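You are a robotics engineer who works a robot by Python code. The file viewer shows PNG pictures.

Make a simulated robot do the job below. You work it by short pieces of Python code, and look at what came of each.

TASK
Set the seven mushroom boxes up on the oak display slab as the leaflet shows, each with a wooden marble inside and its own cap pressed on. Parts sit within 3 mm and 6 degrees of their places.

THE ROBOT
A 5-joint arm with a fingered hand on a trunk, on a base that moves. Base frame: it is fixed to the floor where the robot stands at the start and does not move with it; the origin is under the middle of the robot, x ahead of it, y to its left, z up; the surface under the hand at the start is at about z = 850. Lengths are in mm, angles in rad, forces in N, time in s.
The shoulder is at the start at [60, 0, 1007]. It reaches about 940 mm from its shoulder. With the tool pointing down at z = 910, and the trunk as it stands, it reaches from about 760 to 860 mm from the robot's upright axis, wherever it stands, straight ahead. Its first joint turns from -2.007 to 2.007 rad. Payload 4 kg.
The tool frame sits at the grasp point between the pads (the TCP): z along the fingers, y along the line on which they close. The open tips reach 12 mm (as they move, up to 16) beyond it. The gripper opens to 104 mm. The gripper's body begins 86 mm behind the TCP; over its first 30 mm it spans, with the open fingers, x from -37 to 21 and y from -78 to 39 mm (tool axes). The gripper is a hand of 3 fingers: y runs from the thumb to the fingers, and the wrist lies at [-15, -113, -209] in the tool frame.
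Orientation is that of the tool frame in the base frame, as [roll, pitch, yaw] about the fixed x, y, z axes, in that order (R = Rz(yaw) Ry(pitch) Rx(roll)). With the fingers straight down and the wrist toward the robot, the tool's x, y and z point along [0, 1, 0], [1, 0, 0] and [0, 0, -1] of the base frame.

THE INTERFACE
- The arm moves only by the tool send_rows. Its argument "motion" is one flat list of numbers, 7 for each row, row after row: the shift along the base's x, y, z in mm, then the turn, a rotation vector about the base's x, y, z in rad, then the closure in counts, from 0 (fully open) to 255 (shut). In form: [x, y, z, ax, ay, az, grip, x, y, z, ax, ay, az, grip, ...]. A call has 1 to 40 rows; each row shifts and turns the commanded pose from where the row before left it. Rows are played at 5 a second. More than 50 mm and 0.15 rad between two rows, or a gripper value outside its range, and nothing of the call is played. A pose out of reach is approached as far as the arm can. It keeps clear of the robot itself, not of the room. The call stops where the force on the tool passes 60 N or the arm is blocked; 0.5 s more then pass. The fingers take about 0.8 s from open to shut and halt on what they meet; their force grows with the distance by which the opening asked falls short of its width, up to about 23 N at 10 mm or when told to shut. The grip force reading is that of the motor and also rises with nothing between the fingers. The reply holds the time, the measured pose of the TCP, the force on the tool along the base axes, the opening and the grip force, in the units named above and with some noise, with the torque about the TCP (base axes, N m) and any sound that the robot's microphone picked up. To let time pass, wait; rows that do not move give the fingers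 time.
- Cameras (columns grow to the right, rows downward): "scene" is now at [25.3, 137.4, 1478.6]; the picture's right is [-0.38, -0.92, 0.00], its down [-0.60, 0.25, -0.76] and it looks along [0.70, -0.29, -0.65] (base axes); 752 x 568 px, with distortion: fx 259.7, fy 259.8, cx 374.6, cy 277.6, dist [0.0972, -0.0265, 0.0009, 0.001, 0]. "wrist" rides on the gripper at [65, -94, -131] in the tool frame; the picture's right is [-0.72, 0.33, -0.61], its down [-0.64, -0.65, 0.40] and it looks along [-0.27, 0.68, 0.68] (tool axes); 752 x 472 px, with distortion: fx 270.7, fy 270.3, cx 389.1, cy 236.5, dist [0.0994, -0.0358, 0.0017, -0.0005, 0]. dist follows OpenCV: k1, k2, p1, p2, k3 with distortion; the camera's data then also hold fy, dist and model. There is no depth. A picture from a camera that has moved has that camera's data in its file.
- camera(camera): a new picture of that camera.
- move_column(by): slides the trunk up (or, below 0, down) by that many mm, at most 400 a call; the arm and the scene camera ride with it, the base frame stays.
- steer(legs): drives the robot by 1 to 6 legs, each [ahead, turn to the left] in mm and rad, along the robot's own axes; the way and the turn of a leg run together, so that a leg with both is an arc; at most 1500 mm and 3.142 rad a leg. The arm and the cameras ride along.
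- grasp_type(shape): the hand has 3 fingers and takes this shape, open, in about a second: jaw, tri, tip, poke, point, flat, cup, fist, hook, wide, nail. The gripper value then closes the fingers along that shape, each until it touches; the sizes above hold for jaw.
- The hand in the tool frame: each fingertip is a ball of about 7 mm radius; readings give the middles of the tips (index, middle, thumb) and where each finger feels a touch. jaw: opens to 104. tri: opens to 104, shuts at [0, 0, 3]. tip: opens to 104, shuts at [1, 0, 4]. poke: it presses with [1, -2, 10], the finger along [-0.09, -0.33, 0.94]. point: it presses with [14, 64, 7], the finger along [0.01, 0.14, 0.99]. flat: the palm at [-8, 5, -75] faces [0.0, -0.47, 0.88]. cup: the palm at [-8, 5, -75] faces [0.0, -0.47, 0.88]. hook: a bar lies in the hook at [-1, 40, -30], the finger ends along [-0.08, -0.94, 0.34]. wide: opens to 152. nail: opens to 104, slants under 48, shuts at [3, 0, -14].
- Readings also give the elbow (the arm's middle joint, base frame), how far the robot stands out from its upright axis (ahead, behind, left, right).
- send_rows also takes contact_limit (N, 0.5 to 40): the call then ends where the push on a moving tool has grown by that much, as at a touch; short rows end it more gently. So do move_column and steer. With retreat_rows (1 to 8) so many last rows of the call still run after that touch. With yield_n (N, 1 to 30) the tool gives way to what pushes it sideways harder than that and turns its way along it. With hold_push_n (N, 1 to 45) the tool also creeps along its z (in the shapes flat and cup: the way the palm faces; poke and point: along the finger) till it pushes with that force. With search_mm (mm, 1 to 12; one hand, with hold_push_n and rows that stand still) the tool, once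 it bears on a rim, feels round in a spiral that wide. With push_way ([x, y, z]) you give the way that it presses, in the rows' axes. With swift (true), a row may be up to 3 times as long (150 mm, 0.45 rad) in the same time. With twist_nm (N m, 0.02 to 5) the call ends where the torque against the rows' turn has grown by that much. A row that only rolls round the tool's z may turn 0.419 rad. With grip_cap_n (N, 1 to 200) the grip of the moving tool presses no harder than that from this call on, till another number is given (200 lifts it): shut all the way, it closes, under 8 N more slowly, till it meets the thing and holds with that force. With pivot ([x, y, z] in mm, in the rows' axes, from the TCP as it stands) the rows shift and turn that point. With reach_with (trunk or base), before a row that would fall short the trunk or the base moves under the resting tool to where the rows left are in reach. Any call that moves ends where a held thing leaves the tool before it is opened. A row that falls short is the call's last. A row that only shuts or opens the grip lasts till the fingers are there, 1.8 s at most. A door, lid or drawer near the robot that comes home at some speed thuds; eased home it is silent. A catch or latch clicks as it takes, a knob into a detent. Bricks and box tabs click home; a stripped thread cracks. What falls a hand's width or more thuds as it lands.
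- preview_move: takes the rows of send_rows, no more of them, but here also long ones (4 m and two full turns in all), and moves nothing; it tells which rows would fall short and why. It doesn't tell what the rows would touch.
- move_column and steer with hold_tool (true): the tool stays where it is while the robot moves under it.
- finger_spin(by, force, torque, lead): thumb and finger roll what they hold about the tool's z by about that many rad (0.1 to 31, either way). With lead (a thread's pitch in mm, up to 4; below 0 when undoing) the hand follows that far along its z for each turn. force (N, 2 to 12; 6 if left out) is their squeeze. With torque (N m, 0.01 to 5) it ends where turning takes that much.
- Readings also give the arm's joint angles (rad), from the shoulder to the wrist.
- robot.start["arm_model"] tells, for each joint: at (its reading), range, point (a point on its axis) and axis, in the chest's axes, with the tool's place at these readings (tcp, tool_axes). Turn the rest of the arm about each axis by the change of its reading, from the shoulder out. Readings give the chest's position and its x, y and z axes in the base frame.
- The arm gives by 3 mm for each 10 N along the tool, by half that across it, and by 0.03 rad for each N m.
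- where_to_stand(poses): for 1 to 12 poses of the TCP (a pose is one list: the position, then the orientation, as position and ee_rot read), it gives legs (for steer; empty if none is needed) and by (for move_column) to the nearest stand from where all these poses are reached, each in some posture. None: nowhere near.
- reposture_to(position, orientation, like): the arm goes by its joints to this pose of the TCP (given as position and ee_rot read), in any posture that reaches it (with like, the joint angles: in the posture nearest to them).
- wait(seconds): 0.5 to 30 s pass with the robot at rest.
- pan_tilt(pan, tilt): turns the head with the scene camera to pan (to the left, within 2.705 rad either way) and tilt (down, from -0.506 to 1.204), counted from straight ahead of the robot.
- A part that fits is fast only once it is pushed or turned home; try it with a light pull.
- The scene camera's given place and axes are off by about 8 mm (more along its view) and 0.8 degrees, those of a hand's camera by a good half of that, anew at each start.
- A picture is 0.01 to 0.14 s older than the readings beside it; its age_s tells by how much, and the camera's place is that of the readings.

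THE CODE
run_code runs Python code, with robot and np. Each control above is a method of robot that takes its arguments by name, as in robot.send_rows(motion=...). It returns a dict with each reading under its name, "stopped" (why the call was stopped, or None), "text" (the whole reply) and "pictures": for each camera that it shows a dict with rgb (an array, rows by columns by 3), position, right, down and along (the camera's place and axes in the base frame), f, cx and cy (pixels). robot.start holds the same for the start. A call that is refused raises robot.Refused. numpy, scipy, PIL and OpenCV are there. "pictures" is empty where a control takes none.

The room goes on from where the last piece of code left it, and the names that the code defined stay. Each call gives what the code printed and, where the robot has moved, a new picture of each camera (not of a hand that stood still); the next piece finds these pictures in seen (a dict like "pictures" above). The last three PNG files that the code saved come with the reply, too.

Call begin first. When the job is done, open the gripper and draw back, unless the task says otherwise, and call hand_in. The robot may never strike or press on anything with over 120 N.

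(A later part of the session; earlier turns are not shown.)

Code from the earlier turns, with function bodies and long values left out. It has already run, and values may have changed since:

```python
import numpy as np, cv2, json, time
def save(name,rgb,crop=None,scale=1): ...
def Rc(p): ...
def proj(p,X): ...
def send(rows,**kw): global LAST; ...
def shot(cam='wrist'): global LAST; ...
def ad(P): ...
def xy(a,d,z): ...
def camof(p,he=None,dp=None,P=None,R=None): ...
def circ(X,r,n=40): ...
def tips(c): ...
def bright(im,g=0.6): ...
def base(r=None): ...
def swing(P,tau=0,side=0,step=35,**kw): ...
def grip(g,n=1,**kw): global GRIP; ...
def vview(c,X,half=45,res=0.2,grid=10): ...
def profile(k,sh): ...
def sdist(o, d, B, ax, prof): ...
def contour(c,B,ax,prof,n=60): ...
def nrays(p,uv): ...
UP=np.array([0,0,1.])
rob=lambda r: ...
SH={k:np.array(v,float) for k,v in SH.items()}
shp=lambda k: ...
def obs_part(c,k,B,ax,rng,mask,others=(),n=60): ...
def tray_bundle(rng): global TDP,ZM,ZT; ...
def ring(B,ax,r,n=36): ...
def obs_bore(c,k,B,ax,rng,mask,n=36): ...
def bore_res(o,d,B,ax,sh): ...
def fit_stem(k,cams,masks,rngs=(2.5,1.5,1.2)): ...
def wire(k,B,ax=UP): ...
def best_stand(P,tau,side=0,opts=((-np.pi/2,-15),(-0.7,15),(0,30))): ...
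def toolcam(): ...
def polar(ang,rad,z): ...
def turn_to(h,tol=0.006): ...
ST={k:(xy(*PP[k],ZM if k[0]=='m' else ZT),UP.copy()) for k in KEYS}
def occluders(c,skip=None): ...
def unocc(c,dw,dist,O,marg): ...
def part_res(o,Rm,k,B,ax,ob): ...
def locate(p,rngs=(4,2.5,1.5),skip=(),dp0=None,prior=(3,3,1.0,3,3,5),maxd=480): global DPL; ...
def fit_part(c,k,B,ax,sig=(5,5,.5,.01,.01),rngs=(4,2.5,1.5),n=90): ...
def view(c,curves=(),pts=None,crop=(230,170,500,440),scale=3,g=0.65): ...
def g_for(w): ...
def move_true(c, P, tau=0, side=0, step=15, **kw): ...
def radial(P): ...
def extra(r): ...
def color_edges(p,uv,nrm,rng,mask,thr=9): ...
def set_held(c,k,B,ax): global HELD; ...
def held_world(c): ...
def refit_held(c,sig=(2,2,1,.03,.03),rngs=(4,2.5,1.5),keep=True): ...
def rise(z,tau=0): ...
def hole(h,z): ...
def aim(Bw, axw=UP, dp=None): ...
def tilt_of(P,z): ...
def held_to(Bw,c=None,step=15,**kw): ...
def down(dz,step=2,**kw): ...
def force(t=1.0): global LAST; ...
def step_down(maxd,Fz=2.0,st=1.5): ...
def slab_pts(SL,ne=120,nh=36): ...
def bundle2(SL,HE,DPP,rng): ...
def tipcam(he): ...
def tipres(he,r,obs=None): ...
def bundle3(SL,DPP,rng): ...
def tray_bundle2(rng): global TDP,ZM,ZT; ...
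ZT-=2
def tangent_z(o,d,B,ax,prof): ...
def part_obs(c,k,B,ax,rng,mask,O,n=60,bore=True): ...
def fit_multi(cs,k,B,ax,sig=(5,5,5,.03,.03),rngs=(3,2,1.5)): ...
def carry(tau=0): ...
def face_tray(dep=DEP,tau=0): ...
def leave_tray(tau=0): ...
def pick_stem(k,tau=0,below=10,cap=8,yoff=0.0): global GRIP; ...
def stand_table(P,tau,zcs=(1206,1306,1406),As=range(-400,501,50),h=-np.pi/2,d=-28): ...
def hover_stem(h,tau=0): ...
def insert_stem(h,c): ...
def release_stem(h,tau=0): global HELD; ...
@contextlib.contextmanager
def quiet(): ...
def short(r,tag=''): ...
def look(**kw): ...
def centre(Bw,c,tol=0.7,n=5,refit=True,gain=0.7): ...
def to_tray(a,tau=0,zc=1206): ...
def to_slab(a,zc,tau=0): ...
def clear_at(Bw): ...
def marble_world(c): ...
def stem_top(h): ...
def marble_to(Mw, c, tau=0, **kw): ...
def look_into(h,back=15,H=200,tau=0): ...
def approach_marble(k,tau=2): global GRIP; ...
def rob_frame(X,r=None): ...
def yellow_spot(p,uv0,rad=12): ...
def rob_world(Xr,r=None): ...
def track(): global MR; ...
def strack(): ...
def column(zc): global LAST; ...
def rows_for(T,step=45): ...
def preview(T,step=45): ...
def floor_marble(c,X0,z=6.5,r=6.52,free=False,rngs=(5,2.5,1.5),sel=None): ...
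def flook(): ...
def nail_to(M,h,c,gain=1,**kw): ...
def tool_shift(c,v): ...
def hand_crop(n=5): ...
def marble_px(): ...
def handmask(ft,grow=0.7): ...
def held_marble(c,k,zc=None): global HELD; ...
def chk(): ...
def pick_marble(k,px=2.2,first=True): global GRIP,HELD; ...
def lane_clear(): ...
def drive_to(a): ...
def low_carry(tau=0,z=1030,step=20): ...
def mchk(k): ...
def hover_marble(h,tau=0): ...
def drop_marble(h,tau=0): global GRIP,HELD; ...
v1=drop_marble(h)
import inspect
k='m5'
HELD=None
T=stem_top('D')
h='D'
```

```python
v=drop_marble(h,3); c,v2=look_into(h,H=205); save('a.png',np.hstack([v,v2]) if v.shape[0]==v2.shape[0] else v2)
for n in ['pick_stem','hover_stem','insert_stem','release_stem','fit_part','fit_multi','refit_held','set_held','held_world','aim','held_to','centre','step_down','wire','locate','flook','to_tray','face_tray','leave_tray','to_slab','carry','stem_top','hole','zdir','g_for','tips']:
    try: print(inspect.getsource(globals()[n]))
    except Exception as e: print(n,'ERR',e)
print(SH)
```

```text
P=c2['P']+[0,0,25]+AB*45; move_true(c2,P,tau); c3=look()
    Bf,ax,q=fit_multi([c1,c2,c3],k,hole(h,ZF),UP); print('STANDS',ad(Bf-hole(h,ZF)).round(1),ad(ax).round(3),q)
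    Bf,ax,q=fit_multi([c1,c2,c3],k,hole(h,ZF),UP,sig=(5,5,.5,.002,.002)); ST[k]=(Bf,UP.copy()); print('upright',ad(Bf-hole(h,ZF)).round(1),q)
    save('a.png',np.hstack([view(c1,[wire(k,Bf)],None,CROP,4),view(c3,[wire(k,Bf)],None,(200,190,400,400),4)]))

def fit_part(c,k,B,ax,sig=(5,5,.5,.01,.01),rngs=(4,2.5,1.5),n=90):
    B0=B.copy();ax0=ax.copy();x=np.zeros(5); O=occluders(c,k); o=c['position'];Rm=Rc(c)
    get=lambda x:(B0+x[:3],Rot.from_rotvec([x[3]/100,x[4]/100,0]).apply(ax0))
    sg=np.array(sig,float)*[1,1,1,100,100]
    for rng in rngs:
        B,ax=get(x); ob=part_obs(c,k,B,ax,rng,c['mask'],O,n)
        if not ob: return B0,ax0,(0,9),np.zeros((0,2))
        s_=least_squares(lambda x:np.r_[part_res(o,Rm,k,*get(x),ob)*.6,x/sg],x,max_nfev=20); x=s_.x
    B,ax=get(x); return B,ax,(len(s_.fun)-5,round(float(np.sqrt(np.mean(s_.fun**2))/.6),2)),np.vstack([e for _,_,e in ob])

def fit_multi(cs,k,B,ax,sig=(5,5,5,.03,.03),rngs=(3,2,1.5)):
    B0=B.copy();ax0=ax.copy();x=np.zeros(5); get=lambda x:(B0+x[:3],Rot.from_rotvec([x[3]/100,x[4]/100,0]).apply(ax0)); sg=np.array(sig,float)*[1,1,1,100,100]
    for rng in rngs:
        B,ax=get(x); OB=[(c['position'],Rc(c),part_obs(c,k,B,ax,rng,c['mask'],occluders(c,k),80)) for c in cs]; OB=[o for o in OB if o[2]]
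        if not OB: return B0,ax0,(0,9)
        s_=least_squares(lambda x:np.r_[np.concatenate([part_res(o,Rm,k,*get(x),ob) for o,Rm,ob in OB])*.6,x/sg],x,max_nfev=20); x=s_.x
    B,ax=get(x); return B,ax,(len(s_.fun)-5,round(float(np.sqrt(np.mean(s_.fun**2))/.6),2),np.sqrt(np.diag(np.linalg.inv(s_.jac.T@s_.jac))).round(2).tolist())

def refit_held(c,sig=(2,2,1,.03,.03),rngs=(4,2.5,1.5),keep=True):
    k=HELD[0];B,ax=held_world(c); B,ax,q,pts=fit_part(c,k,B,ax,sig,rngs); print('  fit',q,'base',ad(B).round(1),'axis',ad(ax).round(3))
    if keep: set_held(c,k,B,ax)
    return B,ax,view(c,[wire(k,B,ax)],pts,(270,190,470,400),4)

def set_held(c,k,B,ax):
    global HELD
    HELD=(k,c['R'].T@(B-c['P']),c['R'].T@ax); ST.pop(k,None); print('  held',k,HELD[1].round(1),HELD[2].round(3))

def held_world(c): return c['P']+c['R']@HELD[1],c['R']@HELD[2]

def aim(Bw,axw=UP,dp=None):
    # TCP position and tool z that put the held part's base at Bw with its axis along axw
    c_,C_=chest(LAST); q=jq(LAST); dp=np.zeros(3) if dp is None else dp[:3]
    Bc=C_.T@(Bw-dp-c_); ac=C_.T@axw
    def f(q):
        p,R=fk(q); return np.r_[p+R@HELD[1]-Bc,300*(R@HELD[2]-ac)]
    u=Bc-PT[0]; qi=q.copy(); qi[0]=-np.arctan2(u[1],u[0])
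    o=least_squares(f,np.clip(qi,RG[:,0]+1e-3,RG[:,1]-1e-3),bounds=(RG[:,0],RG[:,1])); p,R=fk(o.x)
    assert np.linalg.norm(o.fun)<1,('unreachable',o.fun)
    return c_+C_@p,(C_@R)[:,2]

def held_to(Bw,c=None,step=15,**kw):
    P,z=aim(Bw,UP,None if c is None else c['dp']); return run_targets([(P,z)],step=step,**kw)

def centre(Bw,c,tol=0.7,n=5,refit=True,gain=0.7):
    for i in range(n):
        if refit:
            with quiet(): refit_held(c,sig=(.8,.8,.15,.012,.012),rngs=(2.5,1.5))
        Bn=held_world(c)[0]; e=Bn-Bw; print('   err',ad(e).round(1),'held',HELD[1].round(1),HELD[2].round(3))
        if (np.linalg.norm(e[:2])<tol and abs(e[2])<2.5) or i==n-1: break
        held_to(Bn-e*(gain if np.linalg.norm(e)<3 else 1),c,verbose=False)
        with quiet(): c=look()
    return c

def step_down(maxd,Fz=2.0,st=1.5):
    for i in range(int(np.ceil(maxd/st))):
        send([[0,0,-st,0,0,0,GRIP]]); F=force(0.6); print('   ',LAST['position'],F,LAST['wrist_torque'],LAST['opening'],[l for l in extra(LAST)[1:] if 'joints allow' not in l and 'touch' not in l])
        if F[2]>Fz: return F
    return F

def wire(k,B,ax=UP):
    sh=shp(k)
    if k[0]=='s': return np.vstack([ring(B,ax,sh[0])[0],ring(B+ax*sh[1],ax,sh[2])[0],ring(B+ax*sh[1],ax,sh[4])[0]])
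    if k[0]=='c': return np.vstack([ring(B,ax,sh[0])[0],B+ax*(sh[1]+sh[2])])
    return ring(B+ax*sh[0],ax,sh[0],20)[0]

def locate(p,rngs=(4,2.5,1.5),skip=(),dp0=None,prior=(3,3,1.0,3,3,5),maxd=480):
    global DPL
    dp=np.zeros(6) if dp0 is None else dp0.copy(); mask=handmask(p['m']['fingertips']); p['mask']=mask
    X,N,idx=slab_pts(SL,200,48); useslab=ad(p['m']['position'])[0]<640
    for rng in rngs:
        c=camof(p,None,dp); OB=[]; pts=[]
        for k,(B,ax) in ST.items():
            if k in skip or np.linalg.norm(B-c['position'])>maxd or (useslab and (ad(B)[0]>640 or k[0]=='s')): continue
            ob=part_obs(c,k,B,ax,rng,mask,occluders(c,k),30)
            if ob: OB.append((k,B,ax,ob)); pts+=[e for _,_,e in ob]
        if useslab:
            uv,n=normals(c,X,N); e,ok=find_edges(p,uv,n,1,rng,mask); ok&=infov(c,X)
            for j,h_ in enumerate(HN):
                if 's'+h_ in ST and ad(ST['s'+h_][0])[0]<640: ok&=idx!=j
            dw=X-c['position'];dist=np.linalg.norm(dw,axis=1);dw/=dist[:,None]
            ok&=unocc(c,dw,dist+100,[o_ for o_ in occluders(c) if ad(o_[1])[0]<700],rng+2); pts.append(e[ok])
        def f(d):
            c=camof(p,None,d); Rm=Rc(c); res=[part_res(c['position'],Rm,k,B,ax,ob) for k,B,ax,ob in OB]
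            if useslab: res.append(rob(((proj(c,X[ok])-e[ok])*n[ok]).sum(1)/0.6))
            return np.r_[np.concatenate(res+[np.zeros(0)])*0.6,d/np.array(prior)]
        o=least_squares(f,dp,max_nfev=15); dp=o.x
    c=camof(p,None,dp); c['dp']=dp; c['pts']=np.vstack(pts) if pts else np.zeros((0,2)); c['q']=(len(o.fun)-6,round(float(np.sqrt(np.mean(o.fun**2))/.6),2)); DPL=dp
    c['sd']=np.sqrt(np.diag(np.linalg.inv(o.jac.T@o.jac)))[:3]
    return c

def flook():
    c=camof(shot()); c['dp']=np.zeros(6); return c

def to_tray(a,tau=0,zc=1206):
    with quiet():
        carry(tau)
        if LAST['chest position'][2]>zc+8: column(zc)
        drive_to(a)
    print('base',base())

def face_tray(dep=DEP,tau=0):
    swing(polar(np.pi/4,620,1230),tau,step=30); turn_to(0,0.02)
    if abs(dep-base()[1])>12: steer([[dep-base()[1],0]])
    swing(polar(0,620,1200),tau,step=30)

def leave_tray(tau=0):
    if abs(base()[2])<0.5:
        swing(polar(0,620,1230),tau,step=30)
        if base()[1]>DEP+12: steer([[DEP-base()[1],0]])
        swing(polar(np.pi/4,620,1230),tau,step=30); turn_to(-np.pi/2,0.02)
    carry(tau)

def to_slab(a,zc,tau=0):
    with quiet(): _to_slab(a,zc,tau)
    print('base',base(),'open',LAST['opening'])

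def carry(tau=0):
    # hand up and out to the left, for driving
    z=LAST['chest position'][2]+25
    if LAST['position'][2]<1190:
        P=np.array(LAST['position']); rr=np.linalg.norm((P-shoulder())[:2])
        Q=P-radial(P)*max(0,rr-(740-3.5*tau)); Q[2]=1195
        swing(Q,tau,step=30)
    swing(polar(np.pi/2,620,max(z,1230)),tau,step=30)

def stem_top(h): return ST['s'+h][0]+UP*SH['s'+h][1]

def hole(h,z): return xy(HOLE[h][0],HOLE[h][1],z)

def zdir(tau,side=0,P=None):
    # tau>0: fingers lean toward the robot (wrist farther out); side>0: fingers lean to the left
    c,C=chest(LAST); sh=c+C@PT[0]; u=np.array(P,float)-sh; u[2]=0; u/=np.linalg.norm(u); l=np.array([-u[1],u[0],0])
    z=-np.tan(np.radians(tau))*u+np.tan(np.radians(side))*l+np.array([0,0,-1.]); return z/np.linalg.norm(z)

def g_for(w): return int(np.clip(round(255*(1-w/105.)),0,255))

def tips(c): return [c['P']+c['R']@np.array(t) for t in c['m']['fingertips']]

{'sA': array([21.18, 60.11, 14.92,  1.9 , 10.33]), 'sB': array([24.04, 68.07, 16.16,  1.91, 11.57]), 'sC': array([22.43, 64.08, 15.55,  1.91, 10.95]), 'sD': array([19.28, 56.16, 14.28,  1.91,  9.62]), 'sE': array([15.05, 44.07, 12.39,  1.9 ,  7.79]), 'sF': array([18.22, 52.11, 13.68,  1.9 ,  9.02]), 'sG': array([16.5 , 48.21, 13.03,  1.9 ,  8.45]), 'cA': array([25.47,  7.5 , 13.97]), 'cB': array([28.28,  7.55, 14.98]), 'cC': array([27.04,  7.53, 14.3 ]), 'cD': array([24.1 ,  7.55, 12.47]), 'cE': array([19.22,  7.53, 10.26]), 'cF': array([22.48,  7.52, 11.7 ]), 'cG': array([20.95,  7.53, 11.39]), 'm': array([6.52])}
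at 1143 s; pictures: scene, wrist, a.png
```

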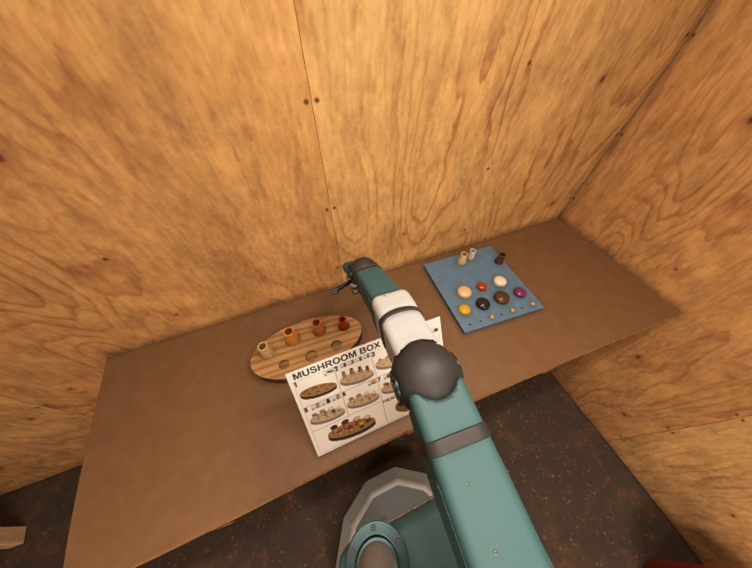

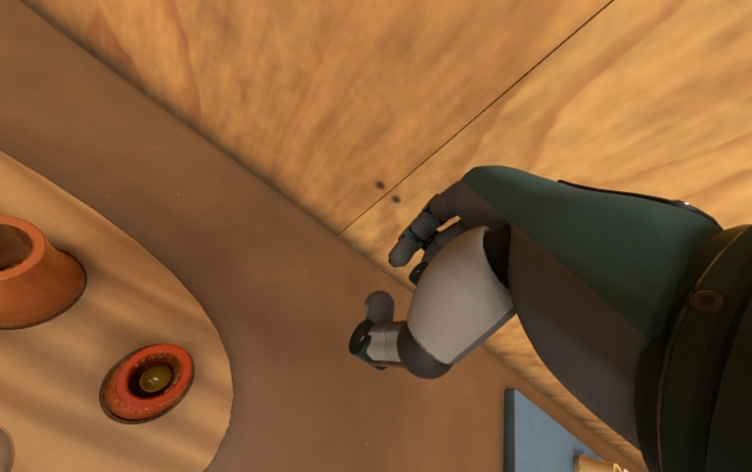

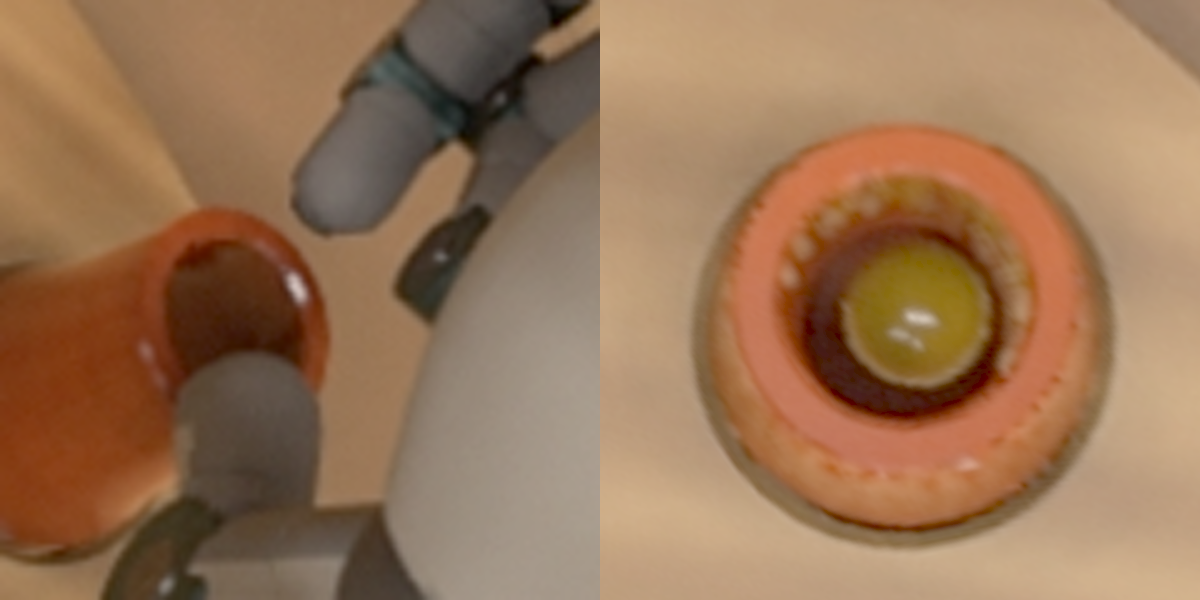

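```python
low_carry(); LAST=robot.grasp_type(shape='tri'); GRIP=0
k='cA'; grip(g_for(2*SH[k][0]+10),3); print(LAST['opening'],LAST['fingertips'])
drive_to(893-60); print(base())
B=ST[k][0]; swing(B+UP*60,0); c=look(); Bf,ax,q,pts=fit_part(c,k,B,UP); print('  seen',ad(Bf-B).round(1),q)
move_true(c,B+UP*30,0); c=look(); print(LAST['fingertips'],[ad(t-B).round(1) for t in tips(c)])
save('a.png',view(c,[wire(k,B)],None,(270,190,470,400),4))
```

```text
[cl 113] ad[429.8, 758.1, 1030.4] t 1144.1 z 1030.4 F [0.0, 0.0, 0.0] open 23.3 gf 0.0  
[cl 79] ad[397.8, 687.0, 1030.6] t 1145.2 z 1030.6 F [-0.7, -0.5, -0.7] open 23.3 gf 0.0  
59.9 [[7.5, 36.3, 4.2], [-8.8, 37.1, 3.8], [0.5, -38.8, 3.0]]
steer [[0.0, 0.009]] -> [340.606, -17.19, -1.566]  [777.3, -147.6, 1030.0] 1148.4
steer [[246.197, 0.0]] -> [588.748, -14.55, -1.556]  [860.0, -382.9, 1029.9] 1150.5
steer [[0.0, -0.016]] -> [590.561, -13.268, -1.578]  [861.8, -392.8, 1029.7] 1151.1
steer [[244.252, 0.0]] -> [829.458, -12.007, -1.574]  [938.6, -619.9, 1031.1] 1153.0
[829.46 -12.01  -1.57]
[cl 201] ad[894.9, 584.7, 929.3] t 1154.4 z 929.3 F [0.5, -0.7, -0.3] open 60.4 gf 0.0  
  look [895.0, 584.5, 930.2] dp [-0.6, 1.2, 0.6] (208, 0.3) F [-0.3, 0.12, -0.43]
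  seen [-0.1 -0.  -0. ] (78, 0.28)
[cl 203] ad[893.3, 587.0, 897.6] t 1156.0 z 897.6 F [0.5, -0.4, -0.2] open 60.4 gf 0.1  
  look [893.3, 586.3, 897.6] dp [-0.5, -0.2, -0.3] (186, 0.36) F [-0.24, -0.06, 0.12]
[[7.5, 36.3, 4.2], [-8.8, 37.1, 3.8], [0.5, -38.8, 3.0]] [array([-6.3, 36.7, 24.7]), array([10. , 37. , 25.1]), array([ -1.9, -38.6,  25.8])]
at 1156 s; pictures: scene, wrist, a.png
```

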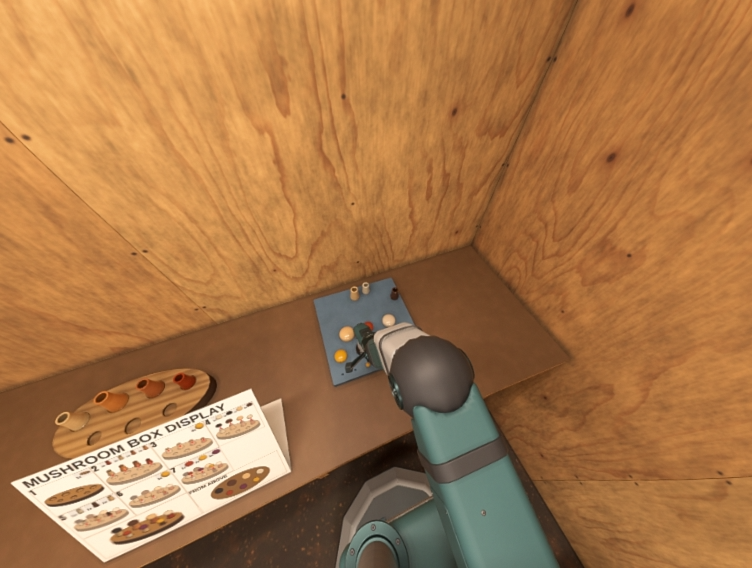

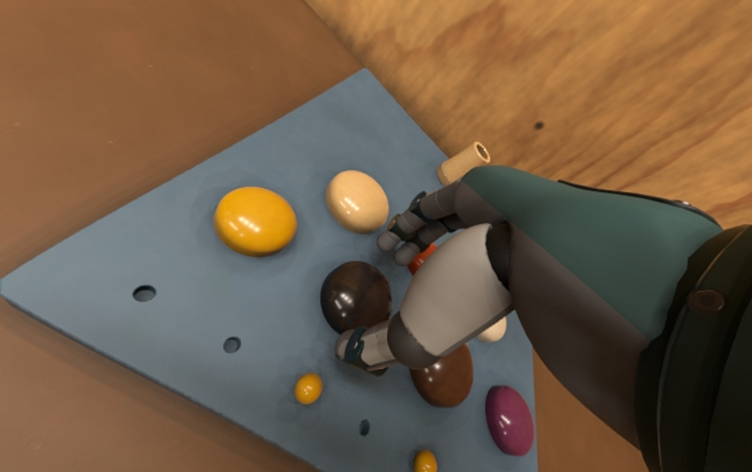

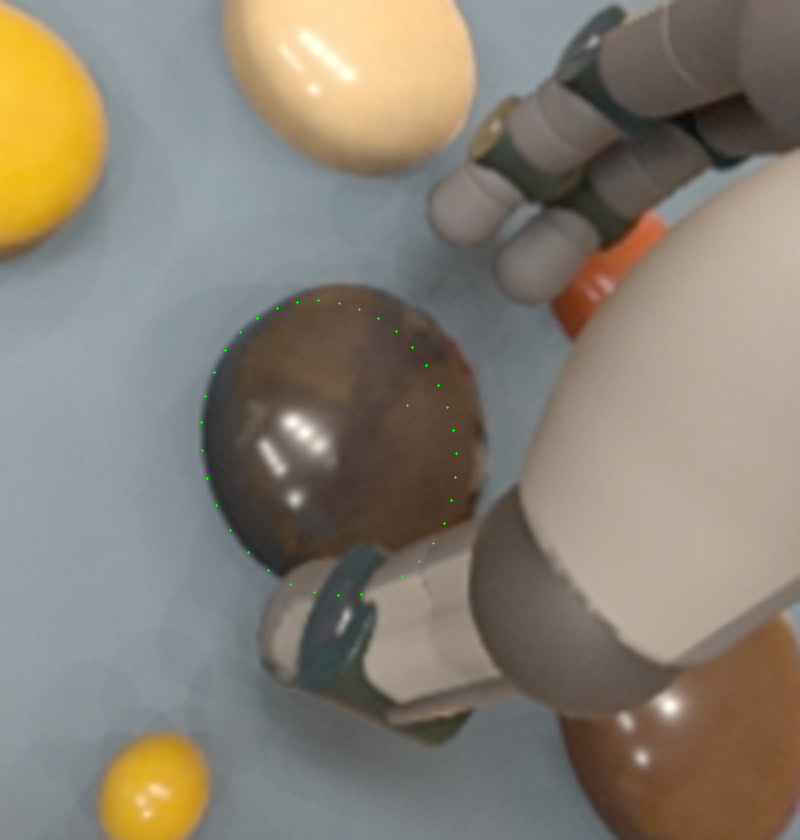

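```python
G=B+UP*16+radial(B)*0.3
r=move_true(c,G,0,contact_limit=3); c=look()
if np.linalg.norm((G-c['P'])[:2])>0.8: move_true(c,c['P']+(G-c['P'])*0.7,0); c=look()
for i in range(5):
    send([[0,0,-1.2,0,0,0,GRIP]]); F=force(0.6); c=look(); print(round(c['P'][2]-B[2],1),F,extra(LAST))
    if F[2]>1.0: break
save('a.png',view(c,[wire(k,B)],None,(270,190,470,400),4))
```

```text
[cl 203] ad[893.7, 587.4, 884.4] t 1157.4 z 884.4 F [1.2, -0.1, 0.3] open 60.4 gf 0.1  
  look [893.1, 586.6, 884.1] dp [-0.7, 0.9, 0.9] (177, 0.39) F [-0.41, 0.53, 0.03]
  look [892.3, 587.4, 882.6] dp [0.0, 0.6, 0.8] (170, 0.39) F [0.22, 0.12, -0.31]
13.8 [-0.44 -0.31  0.19] ['fingertips: [[7.5, 36.3, 4.2], [-8.8, 37.1, 3.8], [0.5, -38.8, 3.0]]']
  look [891.9, 586.7, 881.4] dp [0.4, 1.0, -0.2] (171, 0.38) F [-0.04, 0.05, -0.04]
12.6 [0.34 0.26 0.14] ['fingertips: [[7.5, 36.3, 4.2], [-8.8, 37.1, 3.8], [0.5, -38.8, 3.0]]']
  look [892.9, 586.5, 880.3] dp [0.3, -0.2, 0.5] (173, 0.37) F [-0.13, 0.33, 1.1]
11.6 [0.1  0.2  0.86] ['fingertips: [[7.5, 36.3, 4.2], [-8.8, 37.1, 3.8], [0.5, -38.8, 3.0]]', 'touch: [-, [-12.9, 36.8, 12.1], -]']
  look [893.0, 586.5, 880.3] dp [0.3, -0.2, 0.5] (174, 0.36) F [-0.12, 0.14, 0.67]
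11.6 [-0.26  0.02  0.62] ['fingertips: [[7.5, 36.3, 4.2], [-8.8, 37.1, 3.8], [0.5, -38.8, 3.0]]', 'touch: [-, [-12.6, 36.4, 12.1], -]']
  look [892.5, 586.2, 879.8] dp [0.3, 0.3, 0.3] (173, 0.36) F [0.32, 0.3, 1.98]
11.0 [ 0.03 -0.27  2.42] ['fingertips: [[9.4, 36.9, 4.0], [-9.5, 37.3, 3.9], [0.5, -38.8, 3.0]]', 'touch: [[12.6, 40.2, 12.0], [-12.0, 37.3, 11.5], -]']
at 1166 s; pictures: scene, wrist, a.png
```

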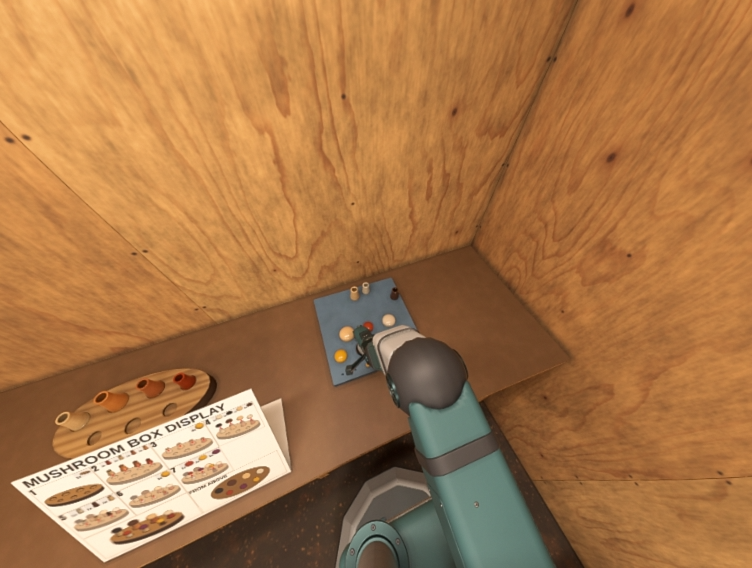

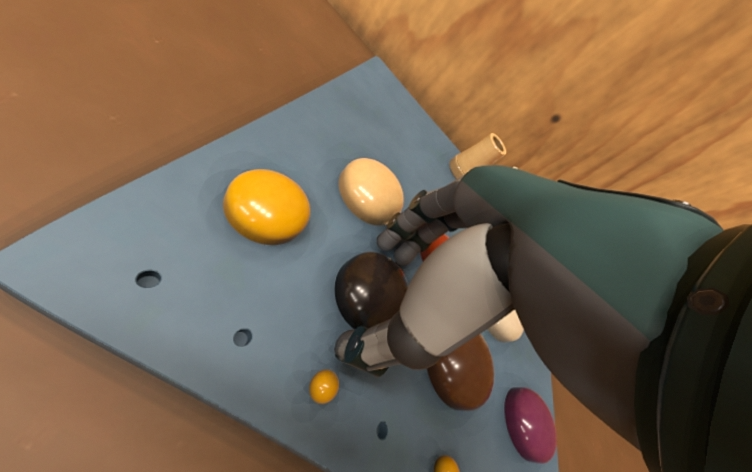

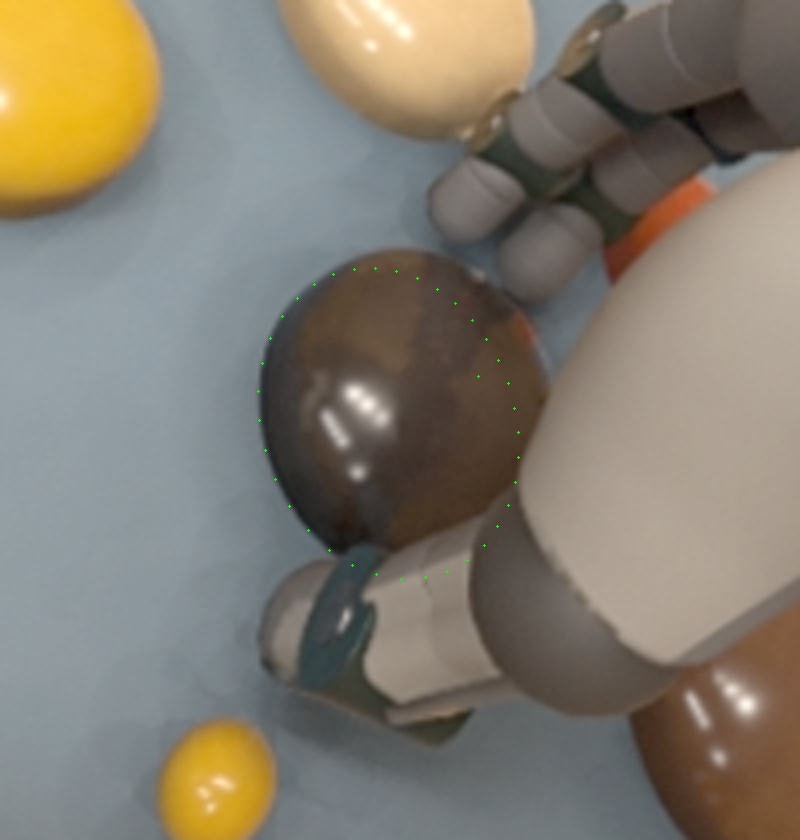

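```python
send([[0,0,1.3,0,0,0,GRIP]]); print(force(0.6))
r=grip(255,4,grip_cap_n=10); short(r); print(extra(r))
c=look(skip=(k,)); Bf,ax,q,pts=fit_part(c,k,B,UP,sig=(4,4,.4,.03,.03)); print('  gripped',ad(Bf-B).round(1),ad(ax).round(3),q)
v2=view(c,[wire(k,Bf,ax)],pts,(270,190,470,400),4); set_held(c,k,Bf,ax)
send([[0,0,3,0,0,0,GRIP]]*4); c=look(); _,_,v3=refit_held(c,sig=(2,2,1,.04,.04)); print(LAST['opening'],LAST['grip_force'],extra(LAST))
save('a.png',np.hstack([v2,v3]))
```

```text
[0.14 0.34 1.4 ]
 t 1168.3 z 880.0 F [0.19, 0.19, 1.32] open 44.3 gf 9.6  
['fingertips: [[8.6, 28.8, 4.5], [-8.5, 29.6, 4.1], [0.2, -30.8, 3.4]]', 'touch: [[7.7, 24.5, 4.8], [-8.1, 23.6, 5.3], [0.4, -26.4, 4.0]]', "joints allow a turn about the tool's z of: [0.0, 0.0]"]
  look [892.1, 586.5, 880.3] dp [0.3, 0.2, 0.4] (159, 0.38) F [0.1, 0.48, 1.73]
  gripped [-0.3  0.7  0. ] [ 0. -0.  1.] (35, 0.22)
  held cA [-1.   0.4 11.5] [-0. -0. -1.]
  look [892.7, 586.8, 890.6] dp [-0.6, -0.1, 1.1] (163, 0.4) F [-0.22, -0.22, -0.38]
  fit (36, 0.25) base [893.7 586.9 879.3] axis [-0.   -0.01  1.  ]
  held cA [-1.   0.1 11.4] [-0.   -0.01 -1.  ]
43.9 9.6 ['fingertips: [[8.6, 28.8, 4.5], [-8.5, 29.6, 4.1], [-0.1, -31.7, 2.7]]', 'touch: [[8.2, 24.0, 3.8], [-7.4, 24.0, 4.5], [0.1, -26.9, 5.1]]']
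at 1171 s; pictures: scene, wrist, a.png
```

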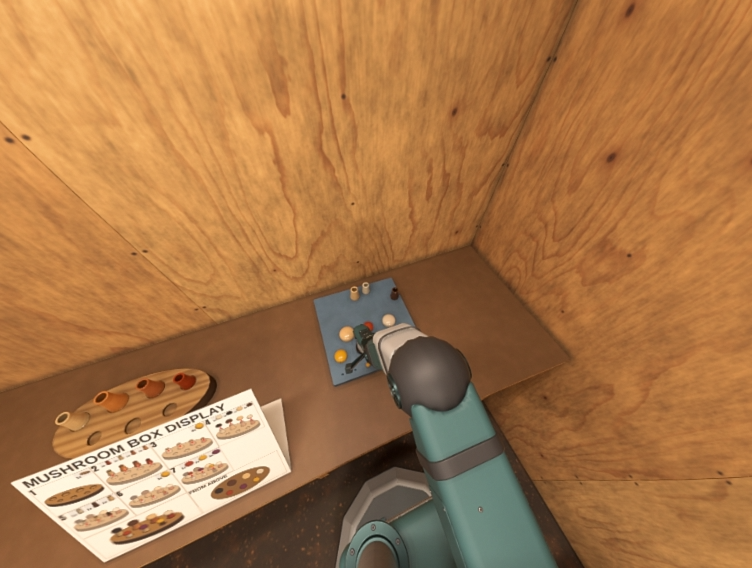

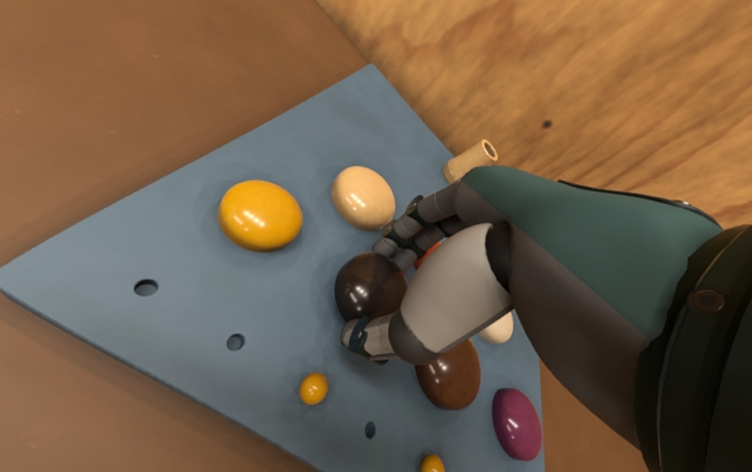

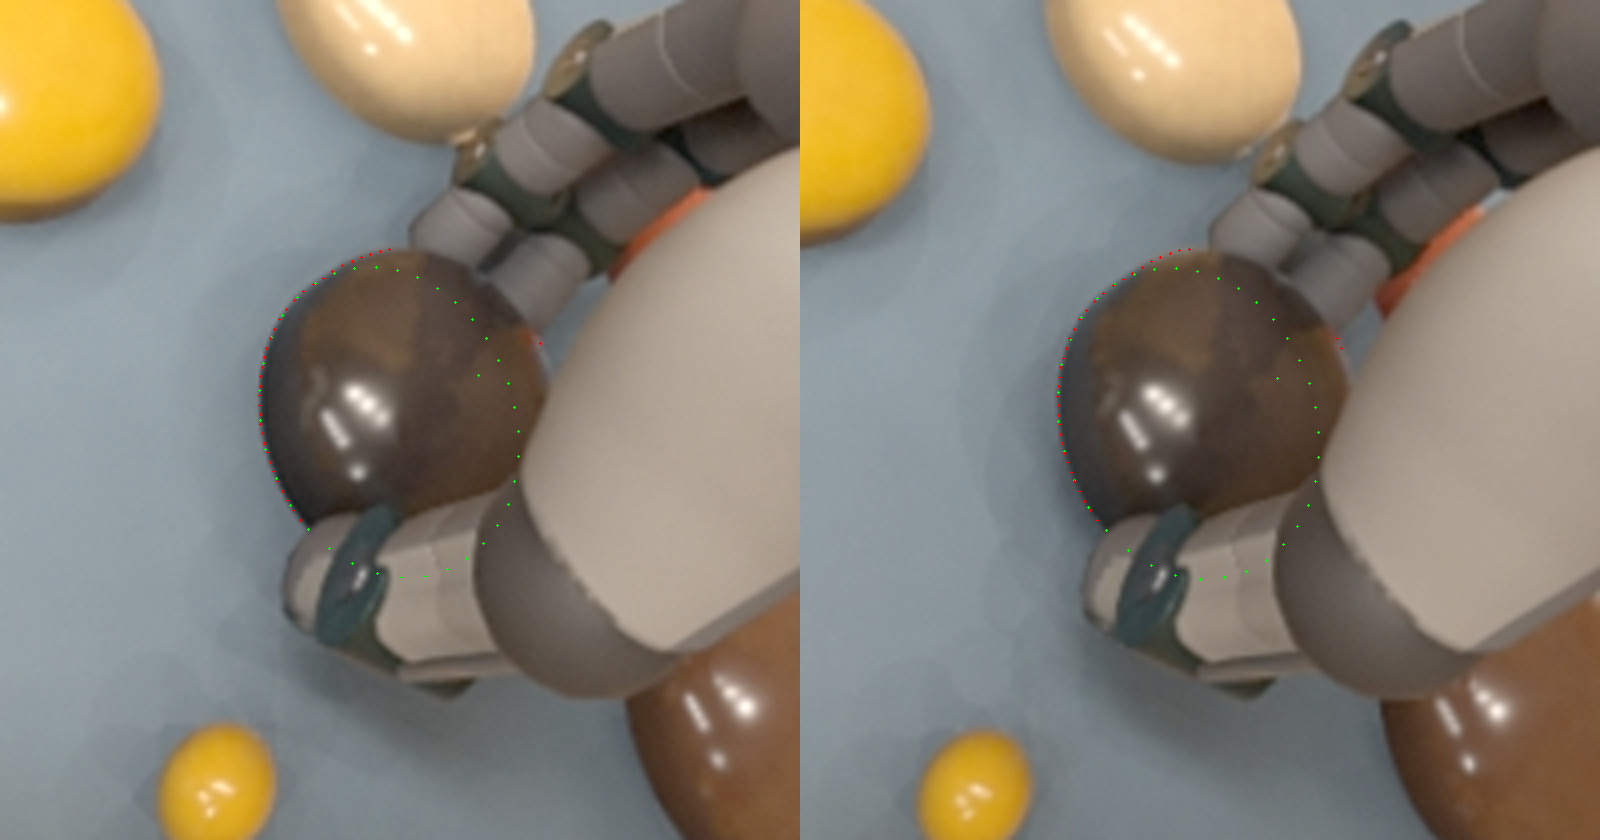

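```python
def cchk(keep=False):
    c=flook()
    with quiet(): B,ax,v=refit_held(c,sig=(1.5,1.5,1,.04,.04),rngs=(2.5,1.5),keep=False)
    print('   cap in tool',(c['R'].T@(B-c['P'])).round(1),(c['R'].T@ax).round(3),'model',HELD[1].round(1),HELD[2].round(3),'open',LAST['opening'],LAST['grip_force'])
    return v
low_carry(); cchk(); drive_to(70); print(base()); cchk()
h='A'; T=stem_top(h); held_to(T+UP*50,step=20); c=look()
Bf,ax,q,pts=fit_part(c,'s'+h,*ST['s'+h],sig=(3,3,.2,.001,.001),rngs=(3,1.5)); print('  stem',ad(Bf-ST['s'+h][0]).round(1),q)
v1=view(c,[wire('s'+h,*ST['s'+h]),wire(k,*held_world(c))],None,(270,190,470,400),4)
held_to(T+UP*18,c,step=12); c=look()
Bf,ax,q,pts=fit_part(c,'s'+h,*ST['s'+h],sig=(3,3,.2,.001,.001),rngs=(3,1.5)); print('  stem',ad(Bf-ST['s'+h][0]).round(1),q)
v2=view(c,[wire('s'+h,*ST['s'+h]),wire(k,*held_world(c))],None,(270,190,470,400),4)
save('a.png',np.hstack([v1,v2]))
```

```text
[cl 207] ad[892.4, 587.9, 1033.2] t 1172.6 z 1033.2 F [0.3, -0.1, 0.3] open 43.9 gf 10.4  
[cl 208] ad[894.2, 684.8, 1028.9] t 1174.2 z 1028.9 F [-0.2, -0.8, -0.8] open 43.8 gf 10.2  

Traceback (most recent call last):
  File "code106", line 6, in <module>
    low_carry(); cchk(); drive_to(70); print(base()); cchk()
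                 ~~~~^^
  File "code106", line 3, in cchk
    with quiet(): B,ax,v=refit_held(c,sig=(1.5,1.5,1,.04,.04),rngs=(2.5,1.5),keep=False)
                         ~~~~~~~~~~^^^^^^^^^^^^^^^^^^^^^^^^^^^^^^^^^^^^^^^^^^^^^^^^^^^^^
  File "code33", line 20, in refit_held
    k=HELD[0];B,ax=held_world(c); B,ax,q,pts=fit_part(c,k,B,ax,sig,rngs); print('  fit',q,'base',ad(B).round(1),'axis',ad(ax).round(3))
                                             ~~~~~~~~^^^^^^^^^^^^^^^^^^^
  File "code31", line 77, in fit_part
    B,ax=get(x); ob=part_obs(c,k,B,ax,rng,c['mask'],O,n)
                                          ~^^^^^^^^
KeyError: 'mask'
at 1175 s; pictures: scene, wrist
```

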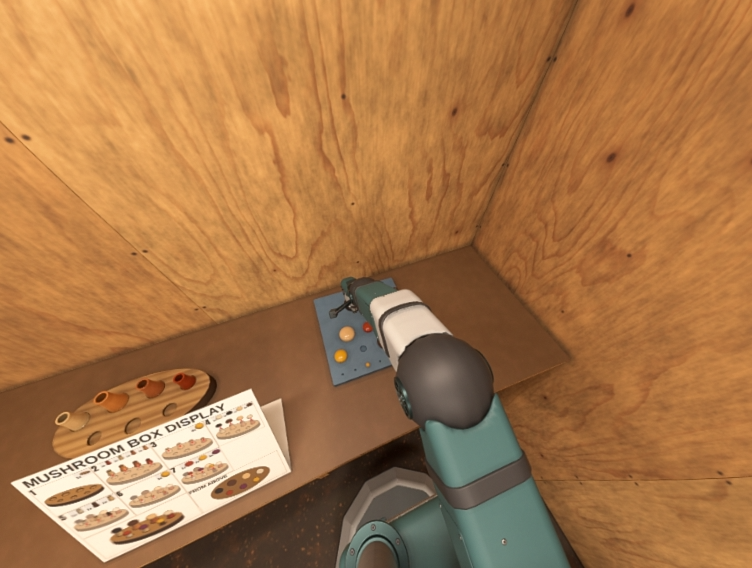

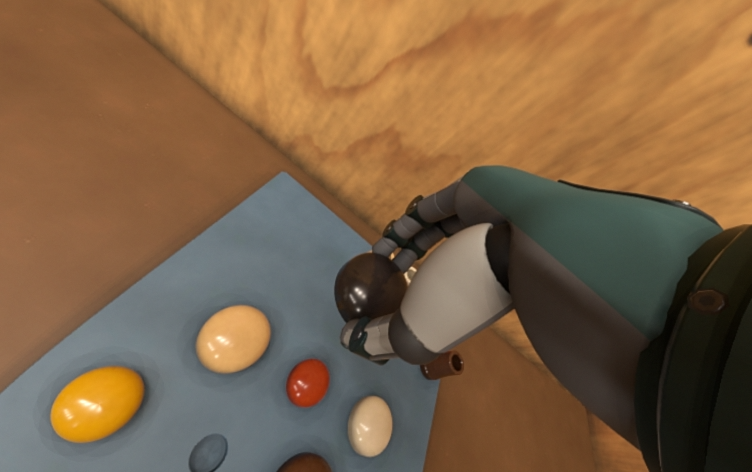

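```python
def flook():
    p=shot(); p['mask']=handmask(p['m']['fingertips']); c=camof(p); c['dp']=np.zeros(6); c['mask']=p['mask']; return c
cchk()
BA=B.copy()
swing(xy(940,600,960),0); c=look(); im,pj,el=vview(c,BA,20,40/600); print(el)
v=view(c,[],None,None,1) if False else None
uv=proj(c,BA[None])[0]; print(uv)
cr=(int(uv[0])-40,int(uv[1])-40,int(uv[0])+40,int(uv[1])+40)
save('a.png',np.hstack([bright(im,0.7),cv2.resize(view(c,[circ(BA,10.3)],None,cr,8),(600,600))]))
```

```text
cap in tool [-0.9 -0.  11.4] [-0.   -0.01 -1.  ] model [-1.   0.1 11.4] [-0.   -0.01 -1.  ] open 43.8 9.7
[cl 224] ad[928.7, 620.8, 974.1] t 1176.4 z 974.1 F [0.1, -0.5, 0.6] open 22.9 gf 0.2 STOP: stopped in row 4: the held thing left the tool; the commanded pose is now the measured one ['stopped in row 4: the held thing left the tool; the commanded pose is now the measured one']
  look [929.3, 620.6, 974.8] dp [0.4, 1.1, -1.4] (244, 0.43) F [-0.1, -0.25, -0.15]
75.74073923945086
[246.56 341.68]
at 1177 s; pictures: scene, wrist, a.png
```

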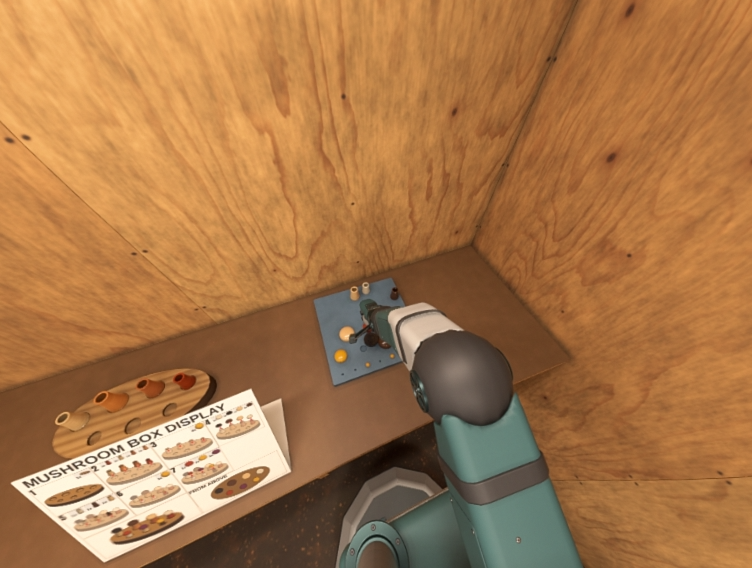

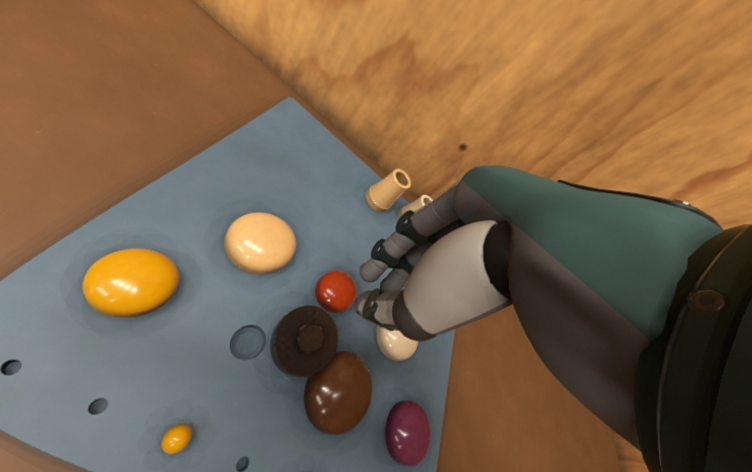

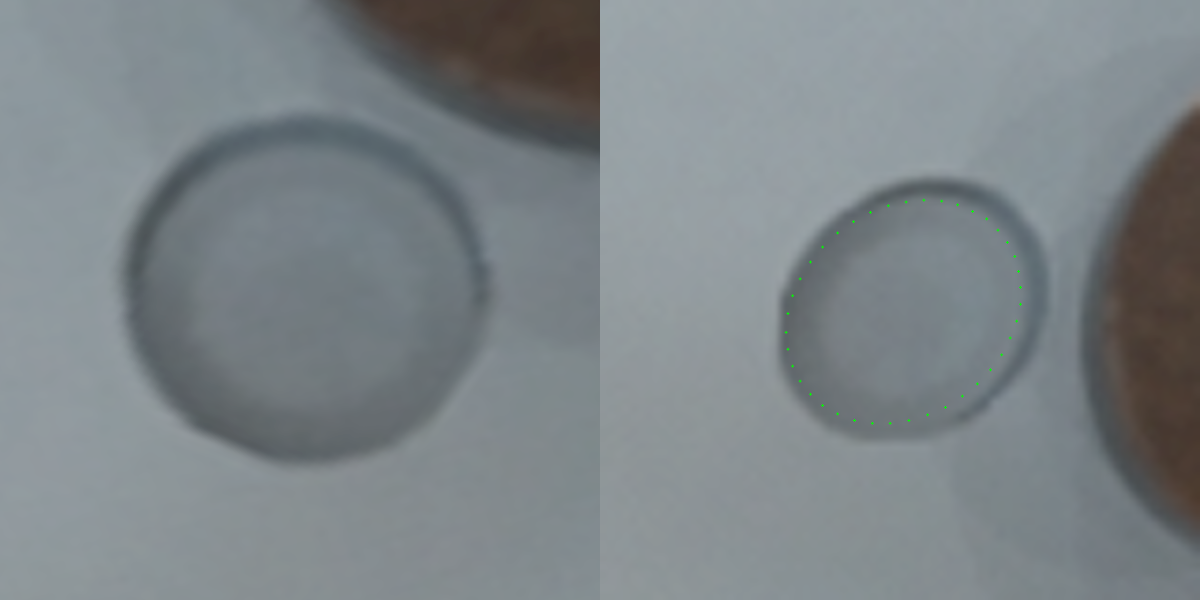

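```python
HELD=None; print(extra(LAST))
cs=[]
def ray_plane(c,uv,z):
    d=(nrays(c,np.array(uv,float).reshape(-1,2))@Rc(c).T); return c['position']+d*((z-c['position'][2])/d[:,2])[:,None]
X0=ray_plane(c,[305,341],ZT+20)[0]; print(ad(X0))
ims=[]
for P in [xy(935,612,935),xy(990,690,930),xy(1010,620,930),xy(920,700,930)]:
    swing(P,0,step=25); c=look(skip=('cB',)); cs.append(c); im,pj,el=vview(c,X0-UP*5,45,90/600); ims.append(bright(im,0.55)); print(el)
for kk in ST:
    if ad(ST[kk][0])[0]>640:
        Bf,ax,q=fit_multi(cs,kk,*ST[kk],sig=(5,5,.5,.02,.02)); print(kk,ad(Bf-ST[kk][0]).round(1),ad(ax).round(3),q[:2])
save('a.png',np.vstack([np.hstack(ims[:2]),np.hstack(ims[2:])]))
print(robot.start['arm_model'])
```

```text
['fingertips: [[8.4, 9.6, 5.1], [-9.2, 10.7, 4.6], [0.3, -12.8, 2.4]]']
[927.87 598.79 888.76]
[cl 236] ad[935.2, 613.4, 935.8] t 1178.1 z 935.8 F [0.1, -0.4, -0.2] open 0.1 gf 9.5  
  look [934.7, 613.0, 936.5] dp [-0.4, 0.4, 0.3] (249, 0.36) F [0.16, 0.0, -0.28]
62.748802078925664
[cl 253] ad[987.3, 690.3, 927.5] t 1180.0 z 927.5 F [0.9, -0.4, 1.1] open 0.1 gf 9.5  
  look [987.4, 690.2, 926.7] dp [-0.2, 0.1, -0.5] (211, 0.5) F [-0.11, 0.45, -0.15]
83.97704337451555
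[cl 302] ad[1011.2, 619.2, 929.8] t 1181.5 z 929.8 F [0.1, -0.2, -0.5] open 0.1 gf 10.3  
  look [1010.9, 619.3, 928.8] dp [-0.3, 0.4, -0.8] (237, 0.43) F [-0.17, 0.1, -0.15]
72.35955793730807
[cl 248] ad[918.9, 699.6, 927.7] t 1183.7 z 927.7 F [0.2, -0.3, 0.3] open 0.1 gf 10.3  
  look [917.6, 700.2, 927.2] dp [0.1, 1.0, -0.5] (118, 0.46) F [0.12, 0.0, 0.2]
66.26441578586976
sF [-0.1  0.   0.2] [ 0.   -0.01  1.  ] (348, 0.33)
sE [-0.1 -0.4  0.1] [0. 0. 1.] (262, 0.37)
sG [0. 0. 0.] [0. 0. 1.] (0, 9)
cC [ 0.1 -0.1  0.1] [ 0.01 -0.01  1.  ] (318, 0.33)
cE [-0.1 -0.2  0.5] [-0.01 -0.01  1.  ] (281, 0.55)
cD [-0.1 -0.1  0. ] [-0.01 -0.01  1.  ] (224, 0.26)
cG [ 0.1 -0.2  0.4] [ 0.01 -0.01  1.  ] (74, 0.34)
cB [ 1.5 -0.7  0.4] [-0.   -0.01  1.  ] (148, 0.44)
cF [-0.2 -0.   0.4] [-0.01 -0.    1.  ] (165, 0.22)
m2 [-0.1  0.2  0.2] [0. 0. 1.] (83, 0.31)
m4 [-0.   0.3  0. ] [0. 0. 1.] (45, 0.13)
m6 [0. 0. 0.] [0. 0. 1.] (0, 9)
{'at': [0.58416, -0.30718, 0.0, 2.30575, 0.0, 0.49742, 0.01292], 'range': [[-1.95477, 1.95477], [-0.31416, 2.70526], [0.0, 0.0], [0.03491, 2.56563], [0.0, 0.0], [-2.00713, 2.00713], [-3.00197, 3.00197]], 'point': [[60.0, -0.1, -99.9], [60.0, -0.1, 0.1], [34.3, 16.9, 97.1], [4.1, 36.9, 334.8], [103.2, -28.6, 321.8], [286.2, -149.6, 221.7], [321.3, -172.9, 165.8]], 'axis': [[0.0, 0.0001, -1.0], [0.5516, 0.8341, 0.0], [0.0, 0.0, 0.0], [0.5516, 0.8341, 0.0], [0.0, 0.0, 0.0], [0.5516, 0.8341, 0.0], [0.502, -0.3319, -0.7987]], 'slides': [False, False, False, False, False, False, False], 'tcp': [389.6, -199.3, 12.6], 'tool_axes': [[0.5601, 0.8284, 0.0078], [0.8284, -0.5601, -0.0001], [0.0043, 0.0065, -1.0]]}
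at 1184 s; pictures: scene, wrist, a.png
```

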